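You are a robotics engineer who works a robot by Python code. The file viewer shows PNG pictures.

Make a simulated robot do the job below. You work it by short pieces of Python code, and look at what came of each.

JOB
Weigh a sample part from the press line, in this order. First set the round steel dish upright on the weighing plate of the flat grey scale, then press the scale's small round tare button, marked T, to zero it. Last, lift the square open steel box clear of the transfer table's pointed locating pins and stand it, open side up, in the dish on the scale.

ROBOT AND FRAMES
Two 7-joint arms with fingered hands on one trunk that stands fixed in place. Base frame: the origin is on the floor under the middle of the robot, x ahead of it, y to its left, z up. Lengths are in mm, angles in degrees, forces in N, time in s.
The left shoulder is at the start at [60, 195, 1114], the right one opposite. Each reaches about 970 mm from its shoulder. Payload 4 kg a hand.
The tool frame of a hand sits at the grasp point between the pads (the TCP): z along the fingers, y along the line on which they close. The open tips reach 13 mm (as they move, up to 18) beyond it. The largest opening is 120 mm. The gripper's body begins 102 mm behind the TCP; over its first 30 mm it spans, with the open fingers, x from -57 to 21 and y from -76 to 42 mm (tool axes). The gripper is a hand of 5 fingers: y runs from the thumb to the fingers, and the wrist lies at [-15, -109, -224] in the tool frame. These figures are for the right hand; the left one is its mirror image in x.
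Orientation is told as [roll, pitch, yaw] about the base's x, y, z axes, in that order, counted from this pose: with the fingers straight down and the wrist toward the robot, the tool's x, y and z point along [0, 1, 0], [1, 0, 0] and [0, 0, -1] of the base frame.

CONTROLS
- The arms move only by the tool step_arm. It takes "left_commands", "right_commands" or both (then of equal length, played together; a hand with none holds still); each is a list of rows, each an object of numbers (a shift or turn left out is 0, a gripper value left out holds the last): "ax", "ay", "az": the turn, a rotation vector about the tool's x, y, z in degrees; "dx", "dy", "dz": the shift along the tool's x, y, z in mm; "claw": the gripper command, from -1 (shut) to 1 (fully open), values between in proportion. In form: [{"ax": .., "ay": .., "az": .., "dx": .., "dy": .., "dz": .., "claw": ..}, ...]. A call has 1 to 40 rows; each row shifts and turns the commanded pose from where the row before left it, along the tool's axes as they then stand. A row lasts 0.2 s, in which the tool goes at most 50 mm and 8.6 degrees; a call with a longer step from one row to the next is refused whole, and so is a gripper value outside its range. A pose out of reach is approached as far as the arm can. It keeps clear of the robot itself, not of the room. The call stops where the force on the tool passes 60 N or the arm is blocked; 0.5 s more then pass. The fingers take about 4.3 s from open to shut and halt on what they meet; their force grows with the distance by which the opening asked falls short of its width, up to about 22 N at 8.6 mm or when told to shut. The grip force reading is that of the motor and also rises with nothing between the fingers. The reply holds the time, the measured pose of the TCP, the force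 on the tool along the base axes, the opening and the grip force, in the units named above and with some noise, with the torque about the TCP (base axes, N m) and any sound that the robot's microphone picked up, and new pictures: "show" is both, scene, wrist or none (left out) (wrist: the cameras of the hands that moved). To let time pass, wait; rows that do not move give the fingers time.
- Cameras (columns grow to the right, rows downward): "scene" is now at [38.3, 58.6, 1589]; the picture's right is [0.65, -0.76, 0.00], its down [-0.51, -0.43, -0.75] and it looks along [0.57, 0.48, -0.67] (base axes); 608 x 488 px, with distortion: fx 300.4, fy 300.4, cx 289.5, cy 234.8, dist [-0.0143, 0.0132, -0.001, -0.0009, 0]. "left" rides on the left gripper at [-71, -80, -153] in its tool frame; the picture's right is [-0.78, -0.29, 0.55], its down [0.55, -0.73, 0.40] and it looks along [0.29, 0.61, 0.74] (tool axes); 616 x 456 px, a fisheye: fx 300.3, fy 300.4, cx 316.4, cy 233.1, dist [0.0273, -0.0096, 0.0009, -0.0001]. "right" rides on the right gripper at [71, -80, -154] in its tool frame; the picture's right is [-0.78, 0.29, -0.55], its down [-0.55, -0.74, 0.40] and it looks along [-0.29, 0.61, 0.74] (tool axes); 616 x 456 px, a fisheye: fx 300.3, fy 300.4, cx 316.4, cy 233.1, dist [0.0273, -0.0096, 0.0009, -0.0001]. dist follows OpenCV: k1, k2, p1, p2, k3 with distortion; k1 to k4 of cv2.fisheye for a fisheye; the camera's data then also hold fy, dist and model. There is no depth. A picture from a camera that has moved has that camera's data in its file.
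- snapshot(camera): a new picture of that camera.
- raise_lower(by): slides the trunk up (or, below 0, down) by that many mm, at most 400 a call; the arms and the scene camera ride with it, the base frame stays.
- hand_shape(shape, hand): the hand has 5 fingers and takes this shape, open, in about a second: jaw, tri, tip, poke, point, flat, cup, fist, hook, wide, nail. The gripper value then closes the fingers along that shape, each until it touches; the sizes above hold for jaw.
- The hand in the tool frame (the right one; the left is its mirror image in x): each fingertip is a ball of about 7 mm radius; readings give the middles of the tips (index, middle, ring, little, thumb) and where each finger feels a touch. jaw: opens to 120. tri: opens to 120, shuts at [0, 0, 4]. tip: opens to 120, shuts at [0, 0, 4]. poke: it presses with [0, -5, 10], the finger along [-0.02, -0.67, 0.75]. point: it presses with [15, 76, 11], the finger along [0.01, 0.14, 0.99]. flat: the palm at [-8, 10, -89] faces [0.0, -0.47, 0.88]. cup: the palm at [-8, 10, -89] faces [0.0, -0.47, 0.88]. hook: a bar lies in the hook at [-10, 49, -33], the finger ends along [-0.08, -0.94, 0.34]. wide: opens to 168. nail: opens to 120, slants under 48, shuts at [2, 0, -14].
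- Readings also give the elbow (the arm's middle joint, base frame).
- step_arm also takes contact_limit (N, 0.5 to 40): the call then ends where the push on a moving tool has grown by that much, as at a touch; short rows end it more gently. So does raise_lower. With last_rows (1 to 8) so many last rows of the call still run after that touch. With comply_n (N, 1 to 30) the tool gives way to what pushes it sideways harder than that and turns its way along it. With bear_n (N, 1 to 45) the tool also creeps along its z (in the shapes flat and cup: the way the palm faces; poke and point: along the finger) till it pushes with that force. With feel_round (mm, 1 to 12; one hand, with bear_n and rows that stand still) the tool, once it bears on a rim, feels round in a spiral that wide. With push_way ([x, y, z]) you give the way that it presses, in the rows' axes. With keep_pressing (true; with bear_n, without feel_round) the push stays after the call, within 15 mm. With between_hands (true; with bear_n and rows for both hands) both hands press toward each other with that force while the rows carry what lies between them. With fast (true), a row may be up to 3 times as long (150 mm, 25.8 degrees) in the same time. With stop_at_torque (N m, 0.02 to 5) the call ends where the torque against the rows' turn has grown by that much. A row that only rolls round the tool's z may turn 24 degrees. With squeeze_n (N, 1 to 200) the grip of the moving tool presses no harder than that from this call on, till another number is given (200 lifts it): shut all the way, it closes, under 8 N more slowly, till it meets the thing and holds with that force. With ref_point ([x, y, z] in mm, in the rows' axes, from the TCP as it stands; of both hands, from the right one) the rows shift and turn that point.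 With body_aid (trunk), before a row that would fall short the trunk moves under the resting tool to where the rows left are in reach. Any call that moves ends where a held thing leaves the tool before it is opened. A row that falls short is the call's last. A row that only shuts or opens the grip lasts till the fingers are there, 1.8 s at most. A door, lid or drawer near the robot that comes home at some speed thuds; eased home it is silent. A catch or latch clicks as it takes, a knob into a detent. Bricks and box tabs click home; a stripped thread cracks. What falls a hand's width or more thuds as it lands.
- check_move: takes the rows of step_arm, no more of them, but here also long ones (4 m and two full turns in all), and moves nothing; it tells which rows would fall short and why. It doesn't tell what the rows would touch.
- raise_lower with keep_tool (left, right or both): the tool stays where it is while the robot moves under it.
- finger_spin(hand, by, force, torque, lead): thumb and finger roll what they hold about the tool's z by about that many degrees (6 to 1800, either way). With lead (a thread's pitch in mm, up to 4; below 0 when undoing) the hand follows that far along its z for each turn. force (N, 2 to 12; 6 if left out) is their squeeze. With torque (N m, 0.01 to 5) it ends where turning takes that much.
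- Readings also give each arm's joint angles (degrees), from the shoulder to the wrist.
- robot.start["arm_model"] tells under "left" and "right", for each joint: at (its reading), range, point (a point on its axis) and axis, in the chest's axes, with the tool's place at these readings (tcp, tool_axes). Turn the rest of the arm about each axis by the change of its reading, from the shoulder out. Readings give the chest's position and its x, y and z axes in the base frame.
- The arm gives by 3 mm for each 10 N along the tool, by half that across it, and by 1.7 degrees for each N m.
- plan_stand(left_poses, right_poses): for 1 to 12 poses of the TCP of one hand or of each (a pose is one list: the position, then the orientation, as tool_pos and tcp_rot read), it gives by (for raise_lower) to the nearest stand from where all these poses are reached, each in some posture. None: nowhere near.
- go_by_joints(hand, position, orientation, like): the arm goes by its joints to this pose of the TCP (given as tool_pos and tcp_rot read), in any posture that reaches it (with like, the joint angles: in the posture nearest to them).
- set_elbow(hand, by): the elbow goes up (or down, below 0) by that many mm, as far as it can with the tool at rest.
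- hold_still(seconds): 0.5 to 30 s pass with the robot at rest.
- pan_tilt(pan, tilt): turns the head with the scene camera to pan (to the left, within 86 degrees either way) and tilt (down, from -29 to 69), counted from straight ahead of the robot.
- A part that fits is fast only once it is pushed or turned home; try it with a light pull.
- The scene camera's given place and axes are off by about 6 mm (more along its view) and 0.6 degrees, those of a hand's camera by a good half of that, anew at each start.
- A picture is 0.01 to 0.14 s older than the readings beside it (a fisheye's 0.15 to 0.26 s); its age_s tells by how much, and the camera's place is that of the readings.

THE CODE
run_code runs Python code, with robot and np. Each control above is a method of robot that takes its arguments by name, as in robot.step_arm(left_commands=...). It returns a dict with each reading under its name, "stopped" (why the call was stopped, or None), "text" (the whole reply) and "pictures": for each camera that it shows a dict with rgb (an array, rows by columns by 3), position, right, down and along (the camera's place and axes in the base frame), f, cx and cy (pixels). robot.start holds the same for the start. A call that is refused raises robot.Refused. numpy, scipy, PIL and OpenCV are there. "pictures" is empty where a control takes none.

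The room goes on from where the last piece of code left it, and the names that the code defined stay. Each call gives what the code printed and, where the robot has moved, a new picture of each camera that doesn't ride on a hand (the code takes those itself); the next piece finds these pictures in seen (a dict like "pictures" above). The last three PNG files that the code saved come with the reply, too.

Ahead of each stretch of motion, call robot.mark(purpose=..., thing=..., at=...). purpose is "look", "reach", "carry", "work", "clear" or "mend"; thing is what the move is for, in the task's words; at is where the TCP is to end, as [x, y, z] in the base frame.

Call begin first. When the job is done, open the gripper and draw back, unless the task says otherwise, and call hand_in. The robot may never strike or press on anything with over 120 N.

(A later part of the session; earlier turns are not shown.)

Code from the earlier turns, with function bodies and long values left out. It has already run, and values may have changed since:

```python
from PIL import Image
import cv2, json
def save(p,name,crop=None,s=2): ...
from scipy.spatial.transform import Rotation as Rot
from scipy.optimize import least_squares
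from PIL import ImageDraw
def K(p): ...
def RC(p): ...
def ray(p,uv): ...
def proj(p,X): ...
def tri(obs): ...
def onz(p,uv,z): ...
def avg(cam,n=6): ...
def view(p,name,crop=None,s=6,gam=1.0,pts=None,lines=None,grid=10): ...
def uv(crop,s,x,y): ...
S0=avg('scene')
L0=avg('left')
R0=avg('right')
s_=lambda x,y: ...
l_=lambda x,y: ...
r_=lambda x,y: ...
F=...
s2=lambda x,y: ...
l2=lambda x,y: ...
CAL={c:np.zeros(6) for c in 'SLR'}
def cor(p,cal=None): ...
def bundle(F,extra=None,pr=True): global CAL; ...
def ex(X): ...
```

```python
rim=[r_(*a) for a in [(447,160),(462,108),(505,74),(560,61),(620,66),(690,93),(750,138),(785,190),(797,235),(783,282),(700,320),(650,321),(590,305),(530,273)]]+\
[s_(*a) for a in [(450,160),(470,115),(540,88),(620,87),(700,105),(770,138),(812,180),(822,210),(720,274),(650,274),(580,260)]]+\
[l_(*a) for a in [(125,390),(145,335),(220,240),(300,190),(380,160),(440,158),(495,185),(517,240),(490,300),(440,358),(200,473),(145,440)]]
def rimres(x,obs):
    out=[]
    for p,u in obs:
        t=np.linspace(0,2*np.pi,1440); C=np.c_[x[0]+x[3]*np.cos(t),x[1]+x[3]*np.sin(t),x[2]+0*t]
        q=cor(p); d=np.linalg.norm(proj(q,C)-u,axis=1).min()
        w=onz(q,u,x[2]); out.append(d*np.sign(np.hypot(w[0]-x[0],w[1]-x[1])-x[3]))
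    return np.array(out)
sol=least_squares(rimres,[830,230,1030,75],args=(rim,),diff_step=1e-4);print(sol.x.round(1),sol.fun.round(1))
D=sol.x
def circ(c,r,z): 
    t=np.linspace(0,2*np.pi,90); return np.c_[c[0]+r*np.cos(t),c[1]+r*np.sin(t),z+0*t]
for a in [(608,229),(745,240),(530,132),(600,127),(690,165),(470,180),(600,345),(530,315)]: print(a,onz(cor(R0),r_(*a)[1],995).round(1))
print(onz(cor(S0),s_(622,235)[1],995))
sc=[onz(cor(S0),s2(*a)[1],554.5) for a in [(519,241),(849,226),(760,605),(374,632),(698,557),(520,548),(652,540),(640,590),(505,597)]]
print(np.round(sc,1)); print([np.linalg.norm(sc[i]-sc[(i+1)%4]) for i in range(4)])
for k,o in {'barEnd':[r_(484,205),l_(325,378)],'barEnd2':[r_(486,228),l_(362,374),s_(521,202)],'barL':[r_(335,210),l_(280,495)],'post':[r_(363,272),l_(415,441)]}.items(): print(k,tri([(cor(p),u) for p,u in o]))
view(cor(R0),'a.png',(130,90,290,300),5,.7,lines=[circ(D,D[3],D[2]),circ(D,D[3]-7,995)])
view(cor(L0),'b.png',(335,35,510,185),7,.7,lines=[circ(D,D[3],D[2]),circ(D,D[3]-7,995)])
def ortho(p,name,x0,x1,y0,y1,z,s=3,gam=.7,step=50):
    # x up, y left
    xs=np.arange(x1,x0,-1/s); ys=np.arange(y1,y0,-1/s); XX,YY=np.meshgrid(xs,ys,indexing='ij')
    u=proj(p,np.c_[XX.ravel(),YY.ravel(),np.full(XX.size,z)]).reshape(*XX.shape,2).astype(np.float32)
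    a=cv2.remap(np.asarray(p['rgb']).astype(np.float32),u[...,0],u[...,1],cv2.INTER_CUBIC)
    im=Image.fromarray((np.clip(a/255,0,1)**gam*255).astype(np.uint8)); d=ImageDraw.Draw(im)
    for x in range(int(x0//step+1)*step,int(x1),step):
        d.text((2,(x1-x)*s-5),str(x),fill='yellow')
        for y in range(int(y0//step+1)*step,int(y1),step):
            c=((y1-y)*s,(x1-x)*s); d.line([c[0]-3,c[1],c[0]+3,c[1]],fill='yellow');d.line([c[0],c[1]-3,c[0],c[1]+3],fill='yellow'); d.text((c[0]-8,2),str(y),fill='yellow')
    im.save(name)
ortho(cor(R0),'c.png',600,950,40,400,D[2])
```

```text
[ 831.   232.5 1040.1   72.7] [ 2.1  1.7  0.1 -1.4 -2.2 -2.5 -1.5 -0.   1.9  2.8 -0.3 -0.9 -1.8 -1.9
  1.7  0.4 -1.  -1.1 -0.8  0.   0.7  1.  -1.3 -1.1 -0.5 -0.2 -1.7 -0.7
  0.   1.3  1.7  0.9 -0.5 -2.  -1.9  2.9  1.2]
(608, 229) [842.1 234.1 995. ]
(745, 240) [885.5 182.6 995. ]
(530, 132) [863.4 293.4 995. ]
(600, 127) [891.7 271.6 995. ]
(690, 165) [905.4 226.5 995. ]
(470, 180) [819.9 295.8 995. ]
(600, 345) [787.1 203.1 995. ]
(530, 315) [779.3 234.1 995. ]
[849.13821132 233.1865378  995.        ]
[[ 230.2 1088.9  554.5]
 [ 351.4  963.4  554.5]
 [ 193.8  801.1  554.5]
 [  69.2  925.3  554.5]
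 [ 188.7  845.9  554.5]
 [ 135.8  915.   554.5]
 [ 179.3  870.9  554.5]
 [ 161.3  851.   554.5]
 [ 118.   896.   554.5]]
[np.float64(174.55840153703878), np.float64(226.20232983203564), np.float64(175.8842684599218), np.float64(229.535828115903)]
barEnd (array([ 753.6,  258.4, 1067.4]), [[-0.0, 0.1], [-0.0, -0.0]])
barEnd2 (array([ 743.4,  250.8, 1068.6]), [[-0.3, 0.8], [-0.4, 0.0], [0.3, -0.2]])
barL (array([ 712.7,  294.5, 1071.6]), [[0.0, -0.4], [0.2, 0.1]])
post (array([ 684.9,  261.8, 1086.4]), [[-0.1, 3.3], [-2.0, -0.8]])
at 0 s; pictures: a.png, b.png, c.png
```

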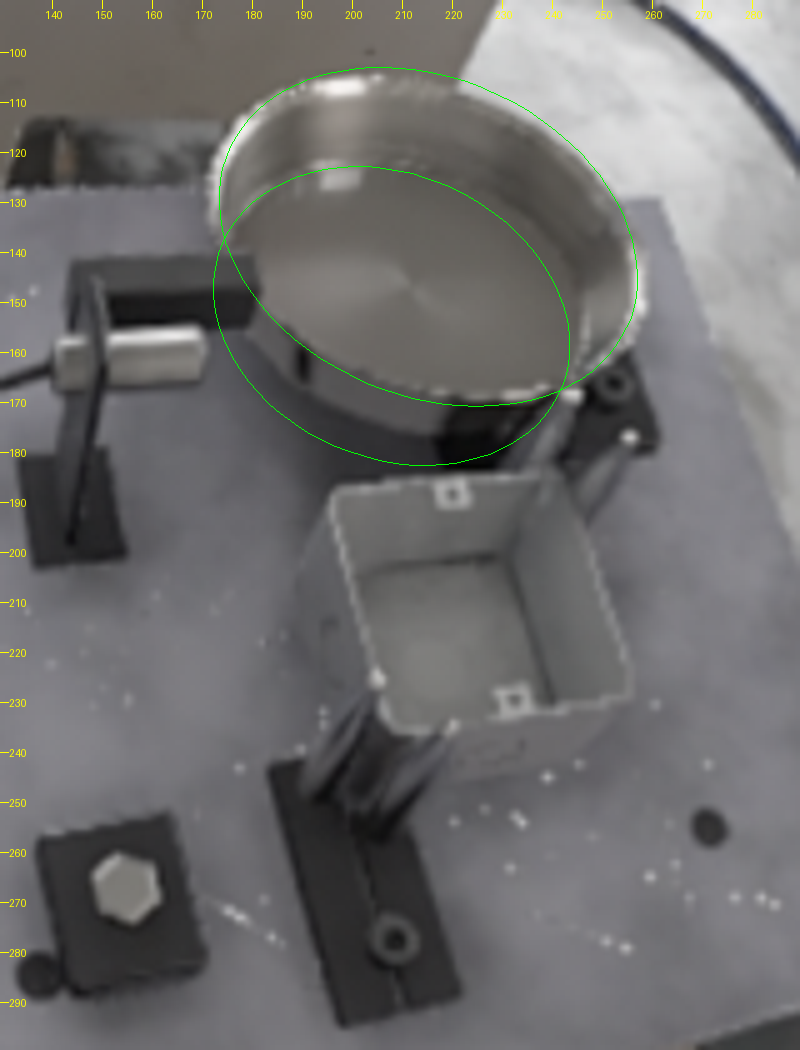

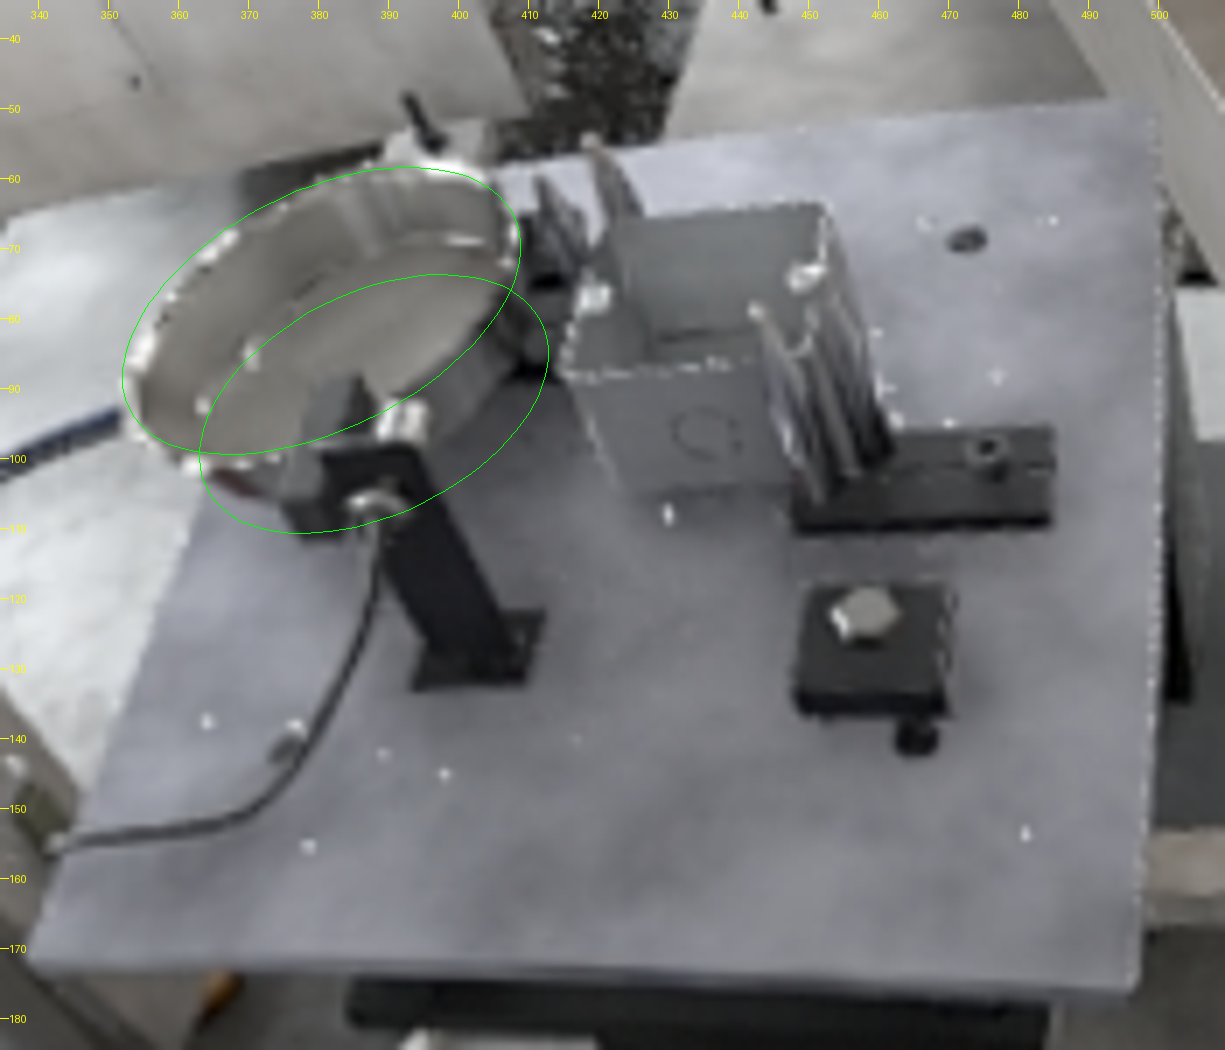

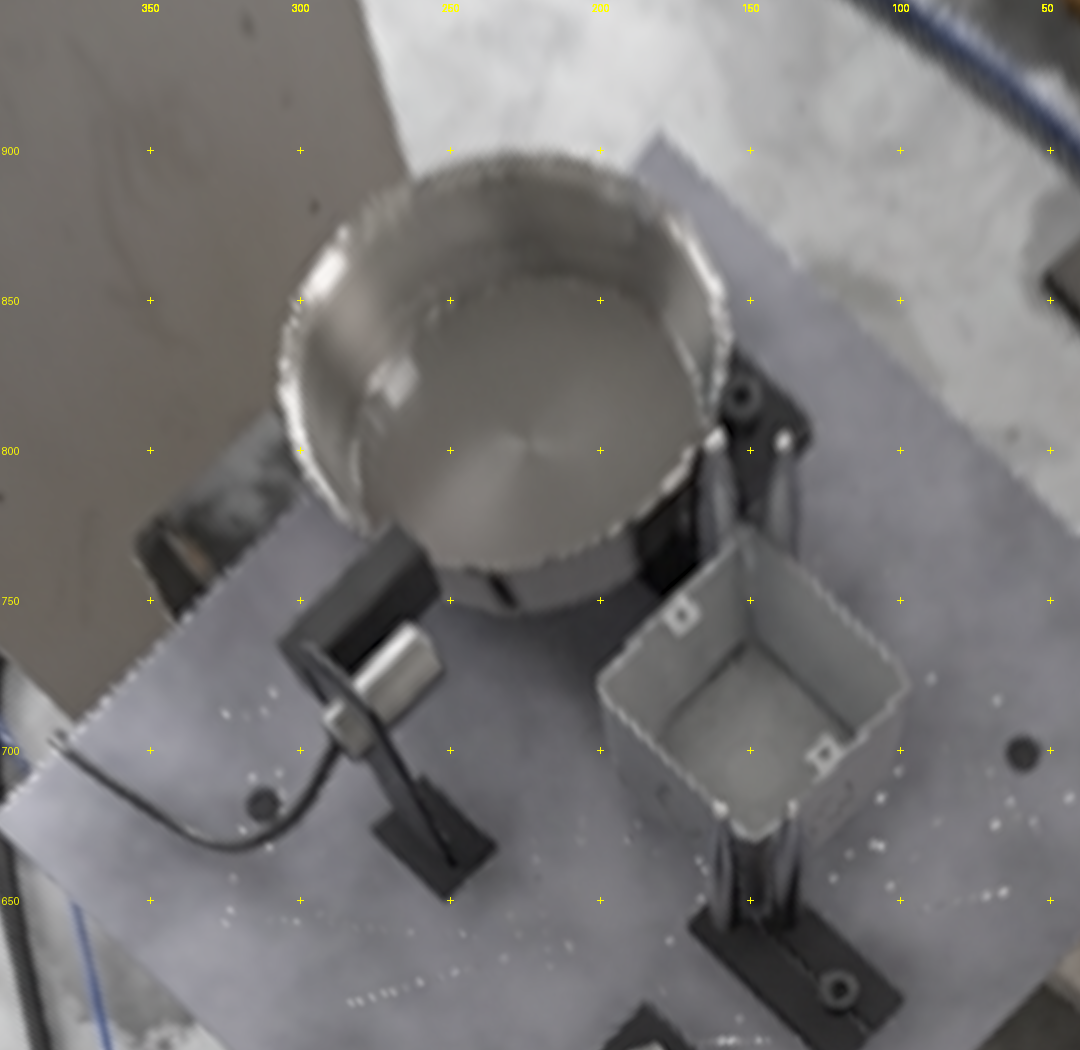

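```python
def tcirc(x,r=None,dz=0,n=90):
    R=Rot.from_rotvec(np.radians([x[4],x[5],0])).as_matrix(); t=np.linspace(0,2*np.pi,n); r=r or x[3]
    return np.c_[r*np.cos(t),r*np.sin(t),dz+0*t]@R.T+x[:3]
def rimres2(x,obs):
    R=Rot.from_rotvec(np.radians([x[4],x[5],0])).as_matrix(); n=R[:,2]; out=[]; cache={}
    for p,u in obs:
        if id(p) not in cache: q=cor(p); cache[id(p)]=(q,proj(q,tcirc(x,n=361)))
        q,C=cache[id(p)]
        i=np.linalg.norm((C[:-1]+C[1:])/2-u,axis=1).argmin(); t=C[i+1]-C[i]; t/=np.linalg.norm(t); v=u-C[i]
        out.append(t[0]*v[1]-t[1]*v[0])
    return np.array(out)
sol=least_squares(rimres2,[830,230,1030,75,0,0],args=(rim,));print(sol.x.round(1),sol.fun.round(1))
D=sol.x
ln=[tcirc(D),tcirc(D,D[3]-7,-30)]
view(cor(R0),'a.png',(150,90,280,200),8,.7,lines=ln)
view(cor(L0),'b.png',(340,45,440,125),10,.7,lines=ln)
view(cor(S0),'c.png',(370,190,460,260),11,.7,lines=ln)
```

```text
[ 830.9  232.8 1039.9   75.8   -3.4    4.6] [-0.1  0.   0.1  0.2 -0.  -0.6 -0.9 -1.   0.   1.2  0.5  0.5 -0.3 -1.1
  0.5 -0.1  0.1  0.4  0.4  0.4 -0.1 -0.3 -0.   0.4  0.7 -0.1 -0.2  0.9
  0.7  0.9  0.3 -0.9 -0.4 -0.5 -0.3  1.4 -0.6]
at 0 s; pictures: a.png, b.png, c.png
```

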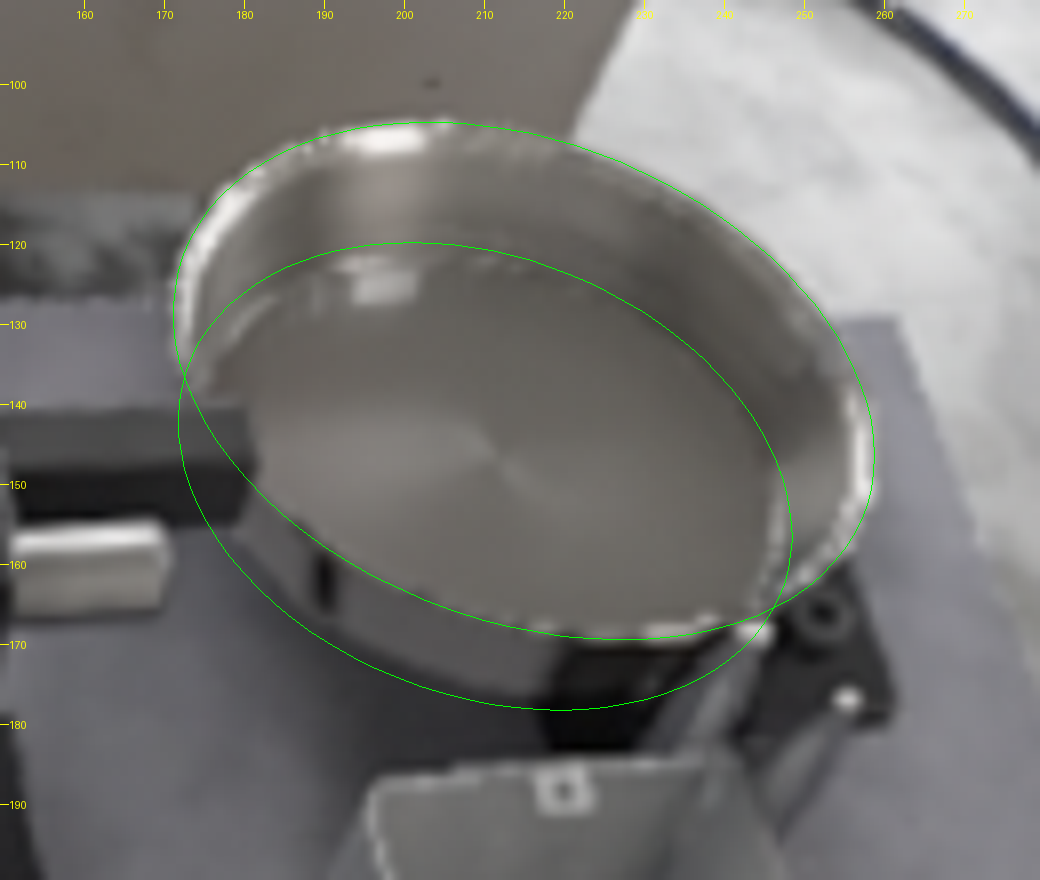

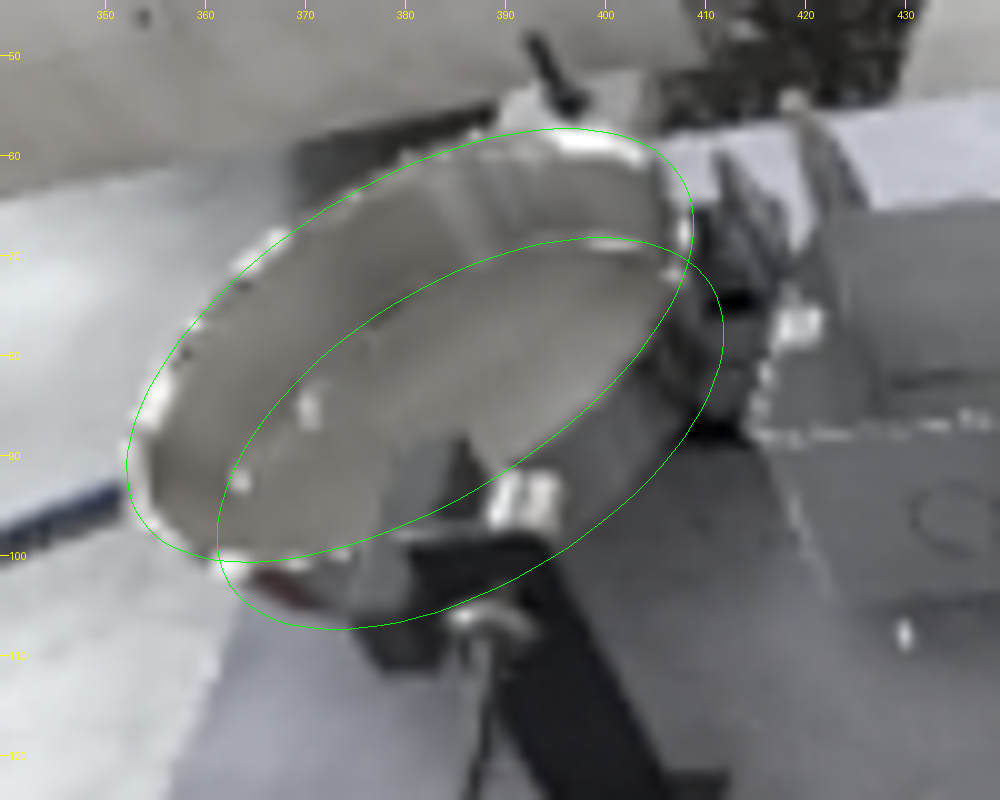

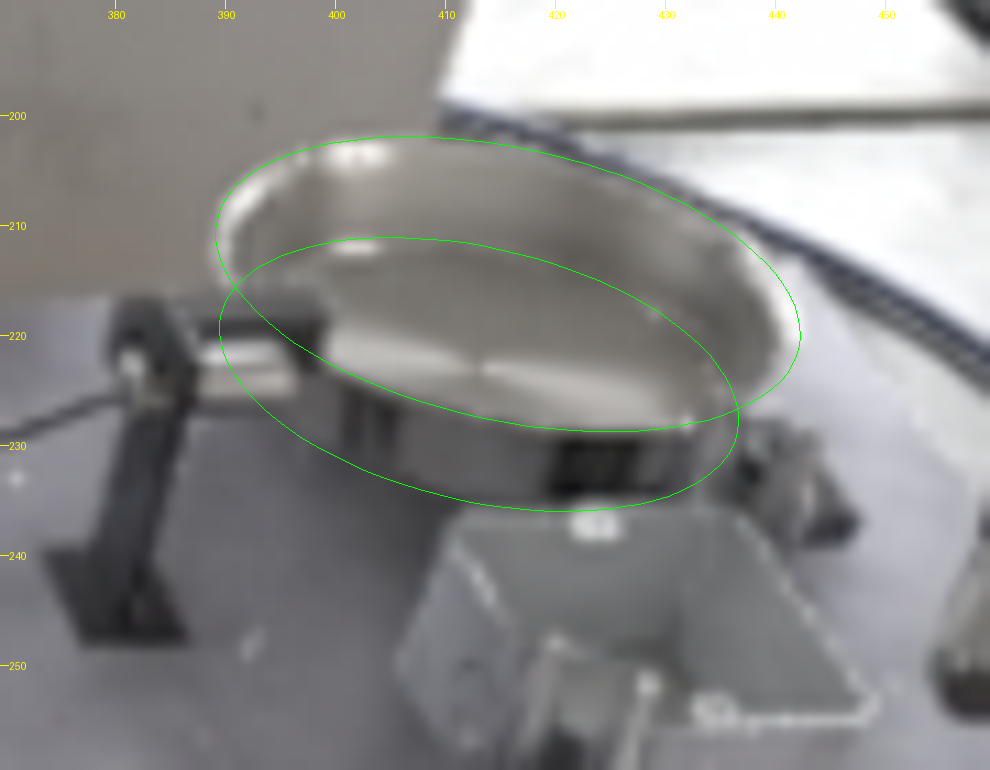

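```python
full=lambda p,x,y,s=1:(cor(p),uv((0,0),s,x,y))
print('green btn',tri([full(S0,552,346),full(L0,1103,96,2)]))
print('red small',tri([full(S0,580,329),full(L0,1070,56,2)]))
print('red big',tri([full(S0,597,318),full(L0,1049,32,2)]))
print('corner',tri([full(S0,469,355),full(L0,1061,167,2),full(R0,537,667,2)]))
print('corner2',tri([full(S0,529,418),full(L0,1194,136,2)]))
print('press bed',tri([full(S0,298,167),full(R0,168,55,2)]),tri([full(S0,438,166),full(R0,547,103,2)]))
AM=robot.start['arm_model']
RB=np.array([[0,1,0],[1,0,0],[0,0,-1.]]).T
def R_of(rpy): return Rot.from_euler('xyz',rpy,degrees=True).as_matrix()@RB
def rpy_of(R): return Rot.from_matrix(R@RB.T).as_euler('xyz',degrees=True)
def fk(h,q,chest=(0,0,1113.3)):
    m=AM[h]; R=np.eye(3); t=np.zeros(3); pts=[]
    for i in range(7):
        p=np.array(m['point'][i]); pts.append(R@p+t)
        Ri=Rot.from_rotvec(np.array(m['axis'][i])*np.radians(q[i]-m['at'][i])).as_matrix()
        t=t+R@(p-Ri@p); R=R@Ri
    return R@np.array(m['tcp'])+t+chest, R@np.array(m['tool_axes']).T, np.array(pts)+chest
for nm,ps in {'dish':[[831,233,1035,0,0,17],[831,233,1150,0,0,17]],'dish tilt':[[831,233,1035,-2,5.4,17]],'box':[[720,149,1025,0,0,46],[720,149,1150,0,0,46]],
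  'scale77':[[225,959,585,0,0,77],[225,959,700,0,0,77]],'scale46':[[225,959,585,0,0,46]],'scale100':[[225,959,585,0,0,100]],'btn':[[175,775,565,0,0,77]]}.items():
    print(nm,robot.plan_stand(left_poses=ps)['text'])
```

```text
green btn (array([ 673.7, -168.9,  966.9]), [[0.1, -0.1], [0.1, 0.1]])
red small (array([ 762. , -210.5,  969.5]), [[-0.1, 0.1], [-0.0, -0.1]])
red big (array([ 820. , -236.4,  973.8]), [[0.1, -0.2], [0.1, 0.2]])
corner (array([627.3, -43.1, 909.4]), [[5.8, -15.0], [3.8, 14.7], [5.5, 8.8]])
corner2 (array([ 508.1, -160.3,  975.4]), [[7.9, -14.6], [8.4, 12.8]])
press bed (array([1119.6,  913. ,  822.6]), [[0.6, 2.6], [-0.2, -3.9]]) (array([1225.7,  301.2, 1016.9]), [[-0.1, -0.0], [0.1, 0.1]])
dish by: None
dish tilt by: None
box by: None
scale77 by: -200.0
scale46 by: None
scale100 by: -300.0
btn by: 0.0
at 0 s; pictures: scene
```

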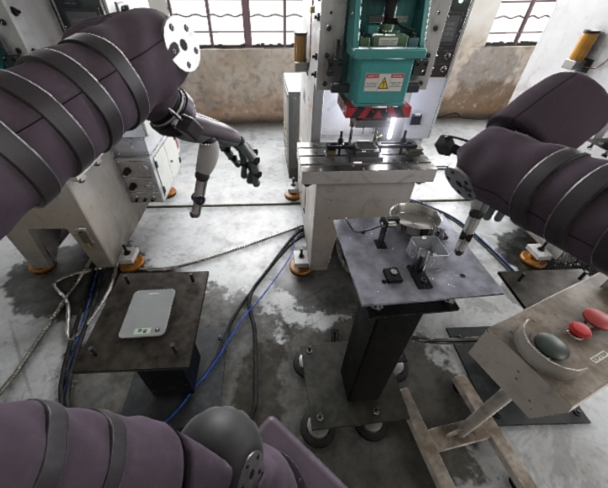

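```python
def ik(h,pos,R,q0=None,cz=1113.3,w=0.02,marg=3):
    m=AM[h]; rg=np.array(m['range']); q0=np.array(m['at'] if q0 is None else q0,float)
    def res(q):
        p,Rq,_=fk(h,q,(0,0,cz)); return np.r_[p-pos,Rot.from_matrix(Rq@R.T).as_rotvec()*300,w*(q-q0)]
    s=least_squares(res,np.clip(q0,rg[:,0]+marg+.1,rg[:,1]-marg-.1),bounds=(rg[:,0]+marg,rg[:,1]-marg))
    return s.x,np.linalg.norm(s.fun[:3]),np.degrees(np.linalg.norm(s.fun[3:6])/300)
pts=np.array(AM['left']['point']); print(np.linalg.norm(np.diff(pts,axis=0),axis=1))
for ps,cz in [([831,233,1035,0,0,17],1113),([831,233,1150,0,0,17],1113),([831,233,1035,0,0,17],1167),([831,233,1035,0,5,17],1167),([831,233,1035,0,-10,17],1113),([831,233,1035,0,0,0],1113),([720,149,1025,0,0,46],1113),([720,149,1150,0,0,46],1113),([225,959,585,0,0,77],913),([225,959,585,0,0,77],850),([225,959,585,0,0,46],813),([175,775,565,0,0,77],1113)]:
    q,e,a=ik('left',np.array(ps[:3]),R_of(ps[3:]),cz=cz); print(ps,cz,q.round(0),round(e,1),round(a,1),fk('left',q,(0,0,cz))[2][3].round(0),robot.plan_stand(left_poses=[ps])['text'])
```

```text
[166.24096968 105.68926152 249.42746441 119.25879422 249.16151388
  69.98021149]
[831, 233, 1035, 0, 0, 17] 1113 [-14.  54. -15.  55. -30.  41.  37.] 0.0 0.0 [ 361.  195. 1300.] by: 0.0
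[831, 233, 1150, 0, 0, 17] 1113 [-10.  56.   0.  32. -37.  62.  30.] 0.1 0.0 [ 368.  197. 1287.] by: None
[831, 233, 1035, 0, 0, 17] 1167 [-15.  58. -20.  58. -27.  34.  38.] 0.0 0.0 [ 369.  184. 1340.] by: 0.0
[831, 233, 1035, 0, 5, 17] 1167 [ -9.  61. -11.  49. -29.  45.  34.] 0.0 0.0 [ 381.  199. 1316.] by: None
[831, 233, 1035, 0, -10, 17] 1113 [-28.  55. -39.  68. -17.  22.  37.] 0.0 0.0 [ 340.  139. 1322.] by: 0.0
[831, 233, 1035, 0, 0, 0] 1113 [ -7.  53.  -4.  53. -25.  40.  13.] 0.0 0.0 [ 361.  226. 1297.] by: 0.0
[720, 149, 1025, 0, 0, 46] 1113 [-39.  47. -31.  86. -42.  46.  89.] 0.0 0.0 [ 290.  117. 1371.] by: None
[720, 149, 1150, 0, 0, 46] 1113 [-32.  39. -16.  74. -47.  65.  81.] 0.0 0.0 [ 277.  163. 1391.] by: None
[225, 959, 585, 0, 0, 77] 913 [70. 57. -8. 46. -3. 21.  6.] 0.0 0.0 [161. 530. 962.] by: -300.0
[225, 959, 585, 0, 0, 77] 850 [69. 50. -9. 50. -2. 24.  5.] 0.0 0.0 [159. 521. 942.] by: -300.0
[225, 959, 585, 0, 0, 46] 813 [ 83.  54.  18.  31.   3.  45. -39.] 0.0 0.0 [108. 538. 879.] by: None
[175, 775, 565, 0, 0, 77] 1113 [ 73.  63.  -4.  81.   8. -21.  -7.] 0.0 0.0 [ 154.  535. 1121.] by: 0.0
at 0 s; pictures: scene
```

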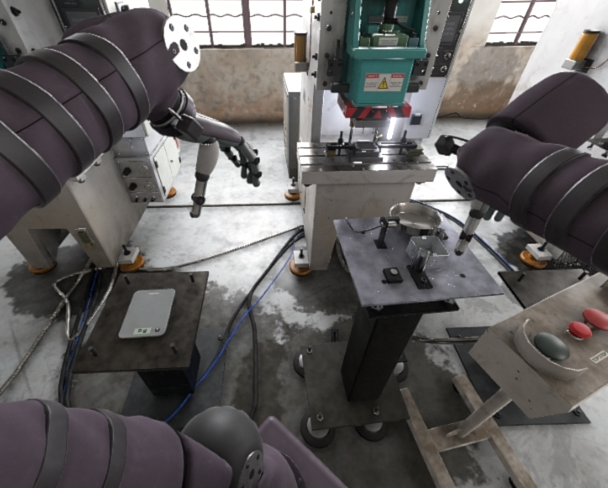

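```python
ST=dict(robot.start)
def upd(r,show=True):
    global ST
    ST.update({k:v for k,v in r.items() if k not in('pictures',)})
    if show: print(r['text'])
    return r
def cur(h): return np.array(ST[h+'_tool_pos'],float),R_of(ST[h+'_tcp_rot'])
def to_rows(P,Rs,claws=None):
    rows=[]
    for i in range(1,len(P)):
        d=Rs[i-1].T@(P[i]-P[i-1]); a=np.degrees(Rot.from_matrix(Rs[i-1].T@Rs[i]).as_rotvec())
        row=dict(dx=float(d[0]),dy=float(d[1]),dz=float(d[2]),ax=float(a[0]),ay=float(a[1]),az=float(a[2]))
        if claws is not None and claws[i-1] is not None: row['claw']=float(claws[i-1])
        rows.append(row)
    return rows
from scipy.spatial.transform import Slerp
from scipy.ndimage import gaussian_filter1d
def path(h,wps,n=None,v=35,w=6,blend=0,claw=None,start=None,ease=True):
    p0,R0_=start or cur(h); P=[p0]+[np.array(x[:3],float) for x in wps]; Rs=[R0_]+[R_of(x[3:6]) for x in wps]
    T=[0]
    for i in range(1,len(P)): T.append(T[-1]+max(np.linalg.norm(P[i]-P[i-1])/v,np.degrees(Rot.from_matrix(Rs[i-1].T@Rs[i]).magnitude())/w,1e-3))
    tt=np.linspace(0,T[-1],1001); PP=np.c_[[np.interp(tt,T,np.array(P)[:,k]) for k in range(3)]].T
    RV=(Rot.from_matrix(Rs[0]).inv()*Slerp(T,Rot.from_matrix(Rs))(np.clip(tt,0,T[-1]))).as_rotvec(); A=np.c_[PP,RV]
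    if blend:
        B=np.r_[2*A[0]-A[:0:-1],A,2*A[-1]-A[-2::-1]]; A=gaussian_filter1d(B,blend/v/T[-1]*1000,axis=0)[1000:2001]
    n=n or int(np.ceil(T[-1]))+(2 if ease else 0)
    sp=np.ones(n)
    if ease and n>=4: sp[[0,-1]]=.33; sp[[1,-2]]=.67
    s=np.r_[0,np.cumsum(sp)]/sp.sum()*T[-1]; A=np.c_[[np.interp(s,tt,A[:,k]) for k in range(6)]].T
    Pn=list(A[:,:3]); Rn=[Rs[0]@Rot.from_rotvec(a).as_matrix() for a in A[:,3:]]
    path.last=(Pn,Rn)
    return to_rows(Pn,Rn,None if claw is None else [claw]*n)
lr=path('left',[[818,229,1120,0,0,17]],n=22); rr=path('right',[[400,-230,1290,0,0,10]],n=13)+[{}]*9
rr=[x or {'dx':0} for x in rr]
print(robot.check_move(left_commands=lr,right_commands=rr)['text'])
p,R=cur('left'); tips=np.array(ST['left_fingertips'])@R.T+p
view(cor(S0),'a.png',(140,80,280,230),7,.7,pts=tips)
view(cor(L0),'b.png',None,2,.7,pts=np.r_[tips,[[400,-230,1000],[400,-230,800],[400,-230,0],[470,-290,1000]]],grid=50)
p,R=cur('right'); tips=np.array(ST['right_fingertips'])@R.T+p
view(cor(S0),'c.png',None,2,.7,pts=np.r_[tips,[[400,-230,1000],[400,-230,800],[400,-230,0],[470,-290,1000]]],grid=50)
```

```text
every row is in reach
left fingertips at the last pose, as now bent (base frame): [[882.0, 241.0, 1117.0], [878.0, 257.0, 1117.0], [874.0, 274.0, 1122.0], [870.0, 289.0, 1140.0], [752.0, 208.0, 1119.0]]
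right fingertips at the last pose, as now bent (base frame): [[464.0, -214.0, 1285.0], [467.0, -230.0, 1284.0], [471.0, -247.0, 1289.0], [475.0, -262.0, 1307.0], [333.0, -243.0, 1287.0]]
at 0 s; pictures: scene, a.png, b.png, c.png
```

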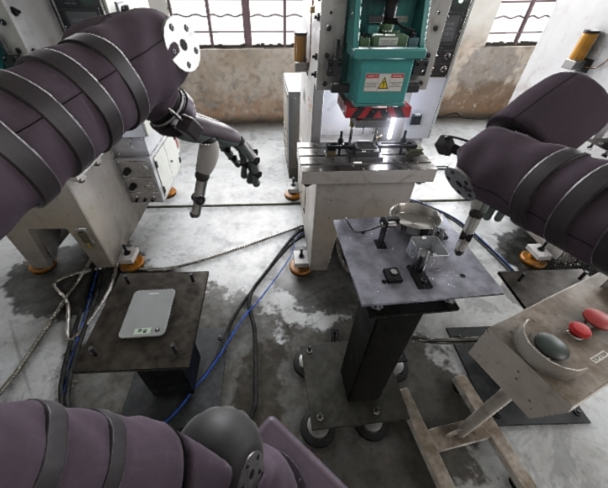

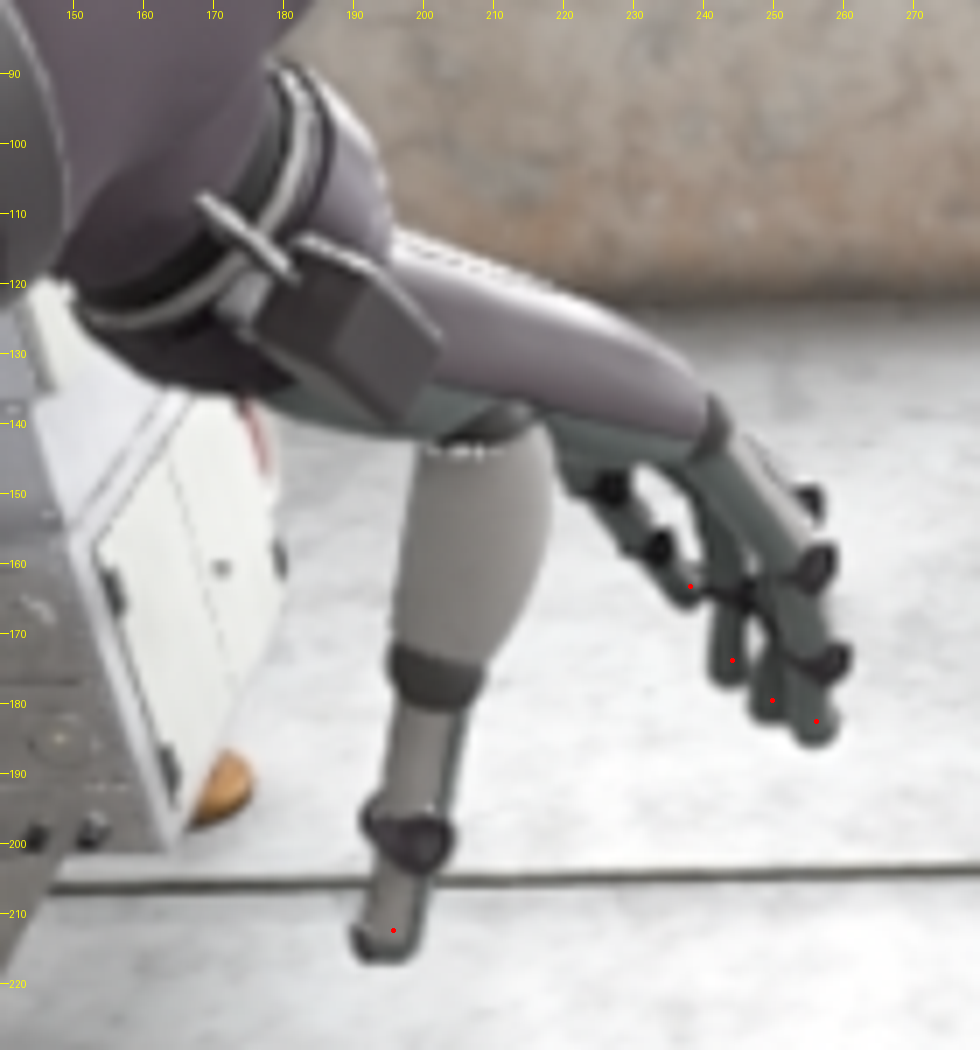

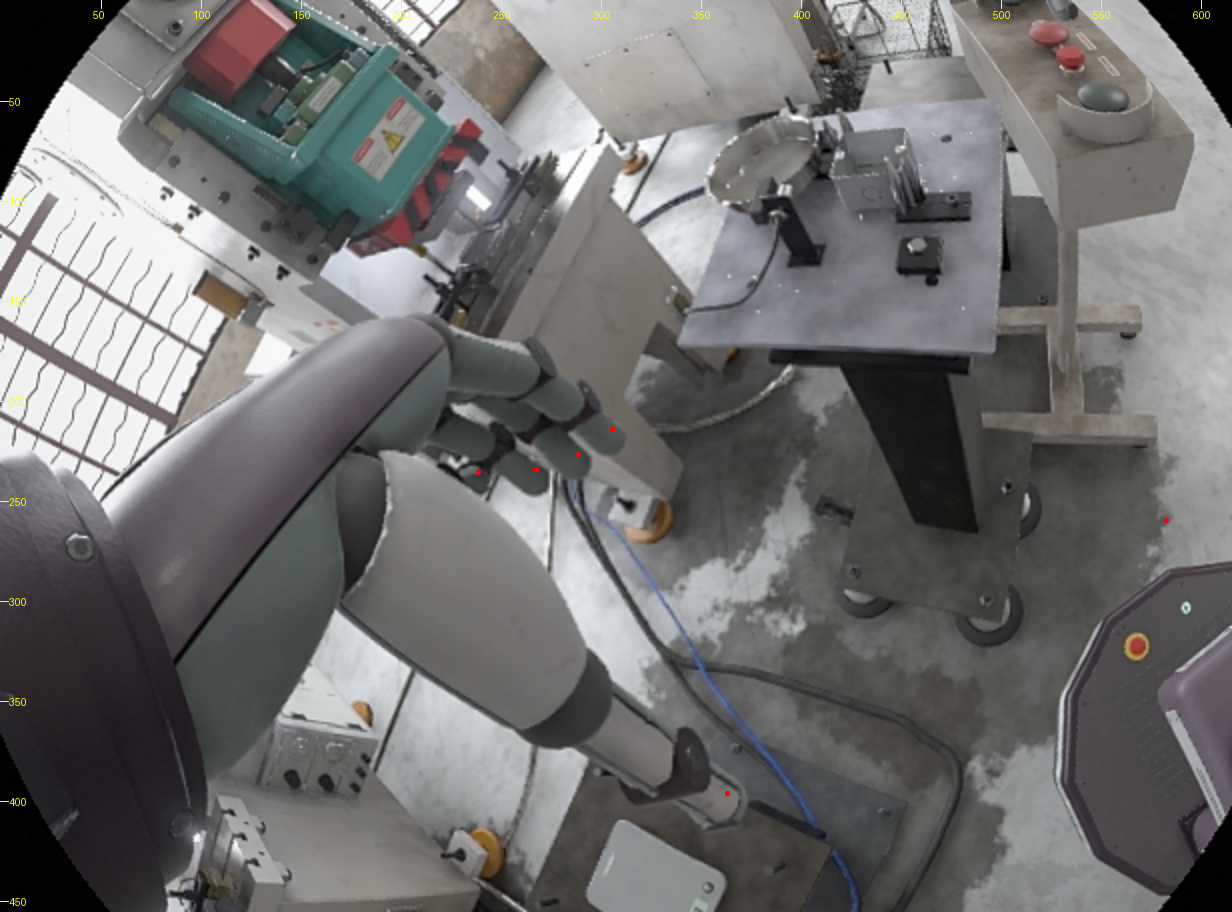

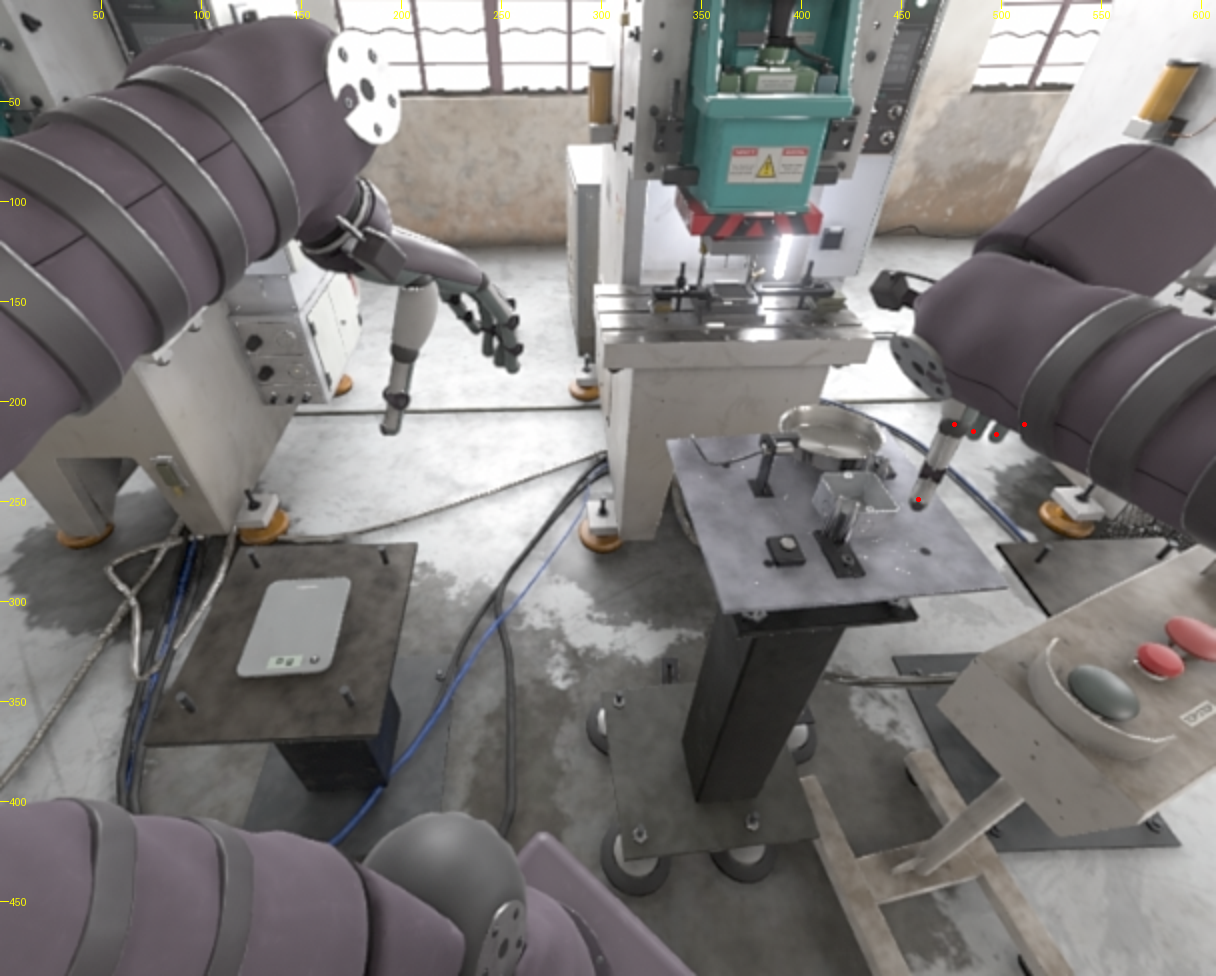

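```python
Rd=Rot.from_rotvec(np.radians([D[4],D[5],0])).as_matrix()
def grasp_pose(D,yaw=-45,pitch=-15,r=69,depth=16,xo=6):
    Rd=Rot.from_rotvec(np.radians([D[4],D[5],0])).as_matrix()
    Rl=R_of([0,0,yaw]); p=D[:3]+Rd@(-r*Rl[:,1]-xo*Rl[:,0]+[0,0,-depth]); R=Rd@R_of([0,pitch,yaw])
    return p,R
gp,gR=grasp_pose(D); g=rpy_of(gR); print(gp,g)
pre=gp+[0,0,70]
lr=path('left',[[735,325,1180,*g],[*pre,*g],[*gp,*g]],blend=25,claw=-0.3)
print(len(lr),robot.check_move(left_commands=lr)['text'])
q=None
for p_,R_ in zip(*path.last):
    q,e,a=ik('left',p_,R_,q); print(p_.round(0),q.round(0),round(e,1),fk('left',q)[2][3].round(0))
for yaw in (45,60,77):
    y=R_of([0,0,yaw])[:,1]; p_=np.array([225,959,572])-69*y
    print(yaw,p_,robot.plan_stand(left_poses=[[*p_,0,-20,yaw]])['text'],ik('left',p_,R_of([0,-20,yaw]),cz=950))
```

```text
[ 776.63045775  276.48324479 1025.54687691] [ -5.86148371 -14.10996407 -43.52570757]
20 every row is in reach
left fingertips at the last pose, as now bent (base frame): [[819.0, 225.0, 1039.0], [831.0, 237.0, 1038.0], [843.0, 250.0, 1041.0], [852.0, 264.0, 1057.0], [729.0, 320.0, 1009.0]]
[ 310.  433. 1288.] [ 15. -33.   0. 106.  -7.  66. -21.] 0.0 [ -96.  262. 1425.]
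[ 321.  431. 1285.] [ 14. -32.   0. 106.  -6.  65. -21.] 0.0 [ -90.  267. 1427.]
[ 343.  425. 1280.] [ 13. -29.  -0. 105.  -5.  63. -23.] 0.0 [ -77.  276. 1430.]
[ 376.  417. 1271.] [ 11. -25.  -1. 104.  -3.  61. -25.] 0.0 [ -54.  289. 1436.]
[ 409.  408. 1263.] [  9. -21.  -2. 102.  -1.  59. -27.] 0.0 [ -29.  300. 1440.]
[ 442.  400. 1255.] [  7. -16.  -4.  99.   2.  58. -31.] 0.0 [-1.000e+00  3.080e+02  1.443e+03]
[ 474.  392. 1246.] [  6. -11.  -5.  96.   5.  57. -35.] 0.0 [  29.  315. 1445.]
[ 507.  383. 1238.] [  5.  -5.  -6.  92.   9.  56. -39.] 0.0 [  62.  319. 1445.]
[ 540.  375. 1230.] [  5.   0.  -6.  87.  13.  57. -44.] 0.0 [  97.  321. 1442.]
[ 573.  366. 1221.] [  6.   6.  -6.  81.  17.  58. -48.] 0.0 [ 132.  323. 1435.]
[ 605.  358. 1213.] [  8.  12.  -4.  75.  20.  60. -52.] 0.0 [ 167.  325. 1425.]
[ 638.  350. 1205.] [  9.  18.  -3.  68.  22.  63. -55.] 0.0 [ 203.  327. 1409.]
[ 671.  341. 1196.] [ 10.  25.  -0.  59.  23.  66. -57.] 0.0 [ 239.  329. 1387.]
[ 703.  333. 1187.] [ 11.  33.   2.  49.  23.  70. -58.] 0.0 [ 276.  328. 1359.]
[ 731.  322. 1174.] [ 12.  40.   4.  40.  23.  73. -58.] 0.0 [ 308.  324. 1329.]
[ 749.  308. 1150.] [ 11.  44.   5.  37.  23.  72. -59.] 0.0 [ 324.  318. 1313.]
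[ 763.  293. 1123.] [ 11.  46.   5.  38.  23.  68. -60.] 0.0 [ 334.  313. 1303.]
[ 773.  281. 1093.] [ 10.  48.   5.  40.  23.  65. -61.] 0.0 [ 341.  311. 1294.]
[ 776.  277. 1060.] [ 11.  49.   5.  43.  24.  62. -64.] 0.0 [ 345.  313. 1286.]
[ 777.  277. 1037.] [ 12.  50.   5.  44.  25.  60. -66.] 0.0 [ 347.  316. 1281.]
[ 777.  276. 1026.] [ 12.  50.   5.  45.  26.  59. -67.] 0.0 [ 348.  317. 1278.]
45 [176.2096321 910.2096321 572.       ] by: -300.0 (array([ 91.14291148,  53.85403115,   2.99876441,  78.06939051,
       -66.14680661, -38.62035084,  29.44014248]), np.float64(0.019428250437814), np.float64(0.006016251269150032))
60 [190.5        899.24424714 572.        ] by: -200.0 (array([ 88.88913531,  49.54007656,  10.85745436,  85.25363264,
       -30.41515225, -29.57302343,   3.847456  ]), np.float64(0.010252721186478379), np.float64(0.0036981928269454803))
77 [209.47837725 891.76846553 572.        ] by: -200.0 (array([ 69.62455545,  49.43370445,  -6.50223174,  83.70190608,
         7.50425512, -29.32321174,  -5.16890389]), np.float64(0.008205203388844931), np.float64(0.0024713211136018205))
at 0 s; pictures: scene
```

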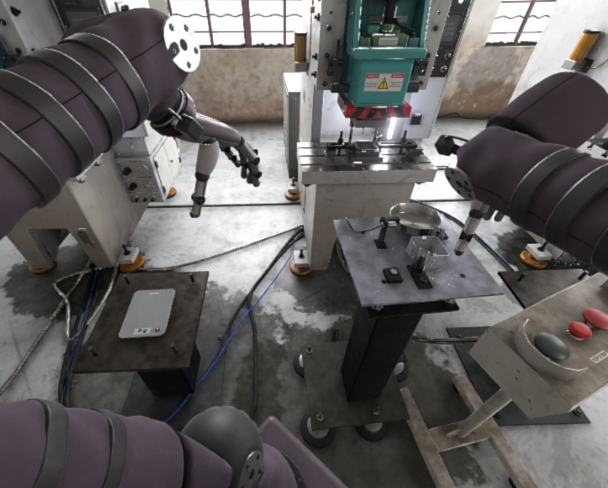

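```python
robot.mark(purpose='reach',thing='round steel dish',at=[float(v) for v in gp])
lr=path('left',[[725,322,1175,*g],[*pre,*g]],blend=25,claw=-0.3)
r=upd(robot.step_arm(left_commands=lr))
def shots(n=4,cams='SLR'):
    out=[]
    for c in cams:
        p=avg({'S':'scene','L':'left','R':'right'}[c],n); p['cam']=c; out.append(p)
    return out
S1,L1,R1=shots()
ln=[tcirc(D),tcirc(D,D[3]-11,-32)]
view(cor(L1),'a.png',None,2,.7,lines=ln,grid=50)
view(cor(R1),'b.png',(60,40,330,310),4,.7,lines=ln)
```

```text
t: 5.0
left_tool_pos: [775.4, 275.5, 1097.4]
left_tcp_rot: [-5.8, -14.1, -43.7]
left_contact_force: [0.0, 0.6, -0.2]
left_ft_torque: [-0.04, 0.02, 0.01]
left_opening: 42.3
left_grip_force: 0.0
left_shape: jaw
left_fingertips: [[-6.3, 27.9, 4.4], [11.3, 27.7, 4.2], [27.6, 28.6, -0.4], [41.6, 32.6, -15.2], [-0.3, -30.0, 4.3]]
left_joint angles: [8.2, 47.0, 0.8, 40.5, 26.2, 64.9, -61.6]
left_elbow: [342.7, 305.1, 1299.7]
right_tool_pos: [558.8, 75.6, 1245.9]
right_tcp_rot: [-0.2, 0.1, 0.1]
right_contact_force: [-1.5, 0.1, 0.3]
right_ft_torque: [0.02, 0.01, -0.02]
right_opening: 119.6
right_grip_force: 0.0
right_shape: jaw
right_fingertips: [[5.8, 65.8, 4.1], [-10.9, 66.9, 4.8], [-28.3, 67.9, -0.2], [-43.2, 68.7, -18.3], [-0.5, -66.9, 1.5]]
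right_joint angles: [-37.0, 22.5, 13.8, 91.7, -51.5, 63.8, 65.4]
right_elbow: [187.0, -198.6, 1443.0]
left joints allow a turn about the tool's z of: [10.0, -130.0]
trunk travel left (down, up): [-536.0, 54.0]
chest position: [2.5, 1.8, 1114.3]
chest axes: [[1.0, 0.0, -0.0023], [0.0, 1.0, -0.0009], [0.0023, 0.0009, 1.0]]
head pan, tilt: [40.4, 41.8]
at 5 s; pictures: scene, a.png, b.png
```

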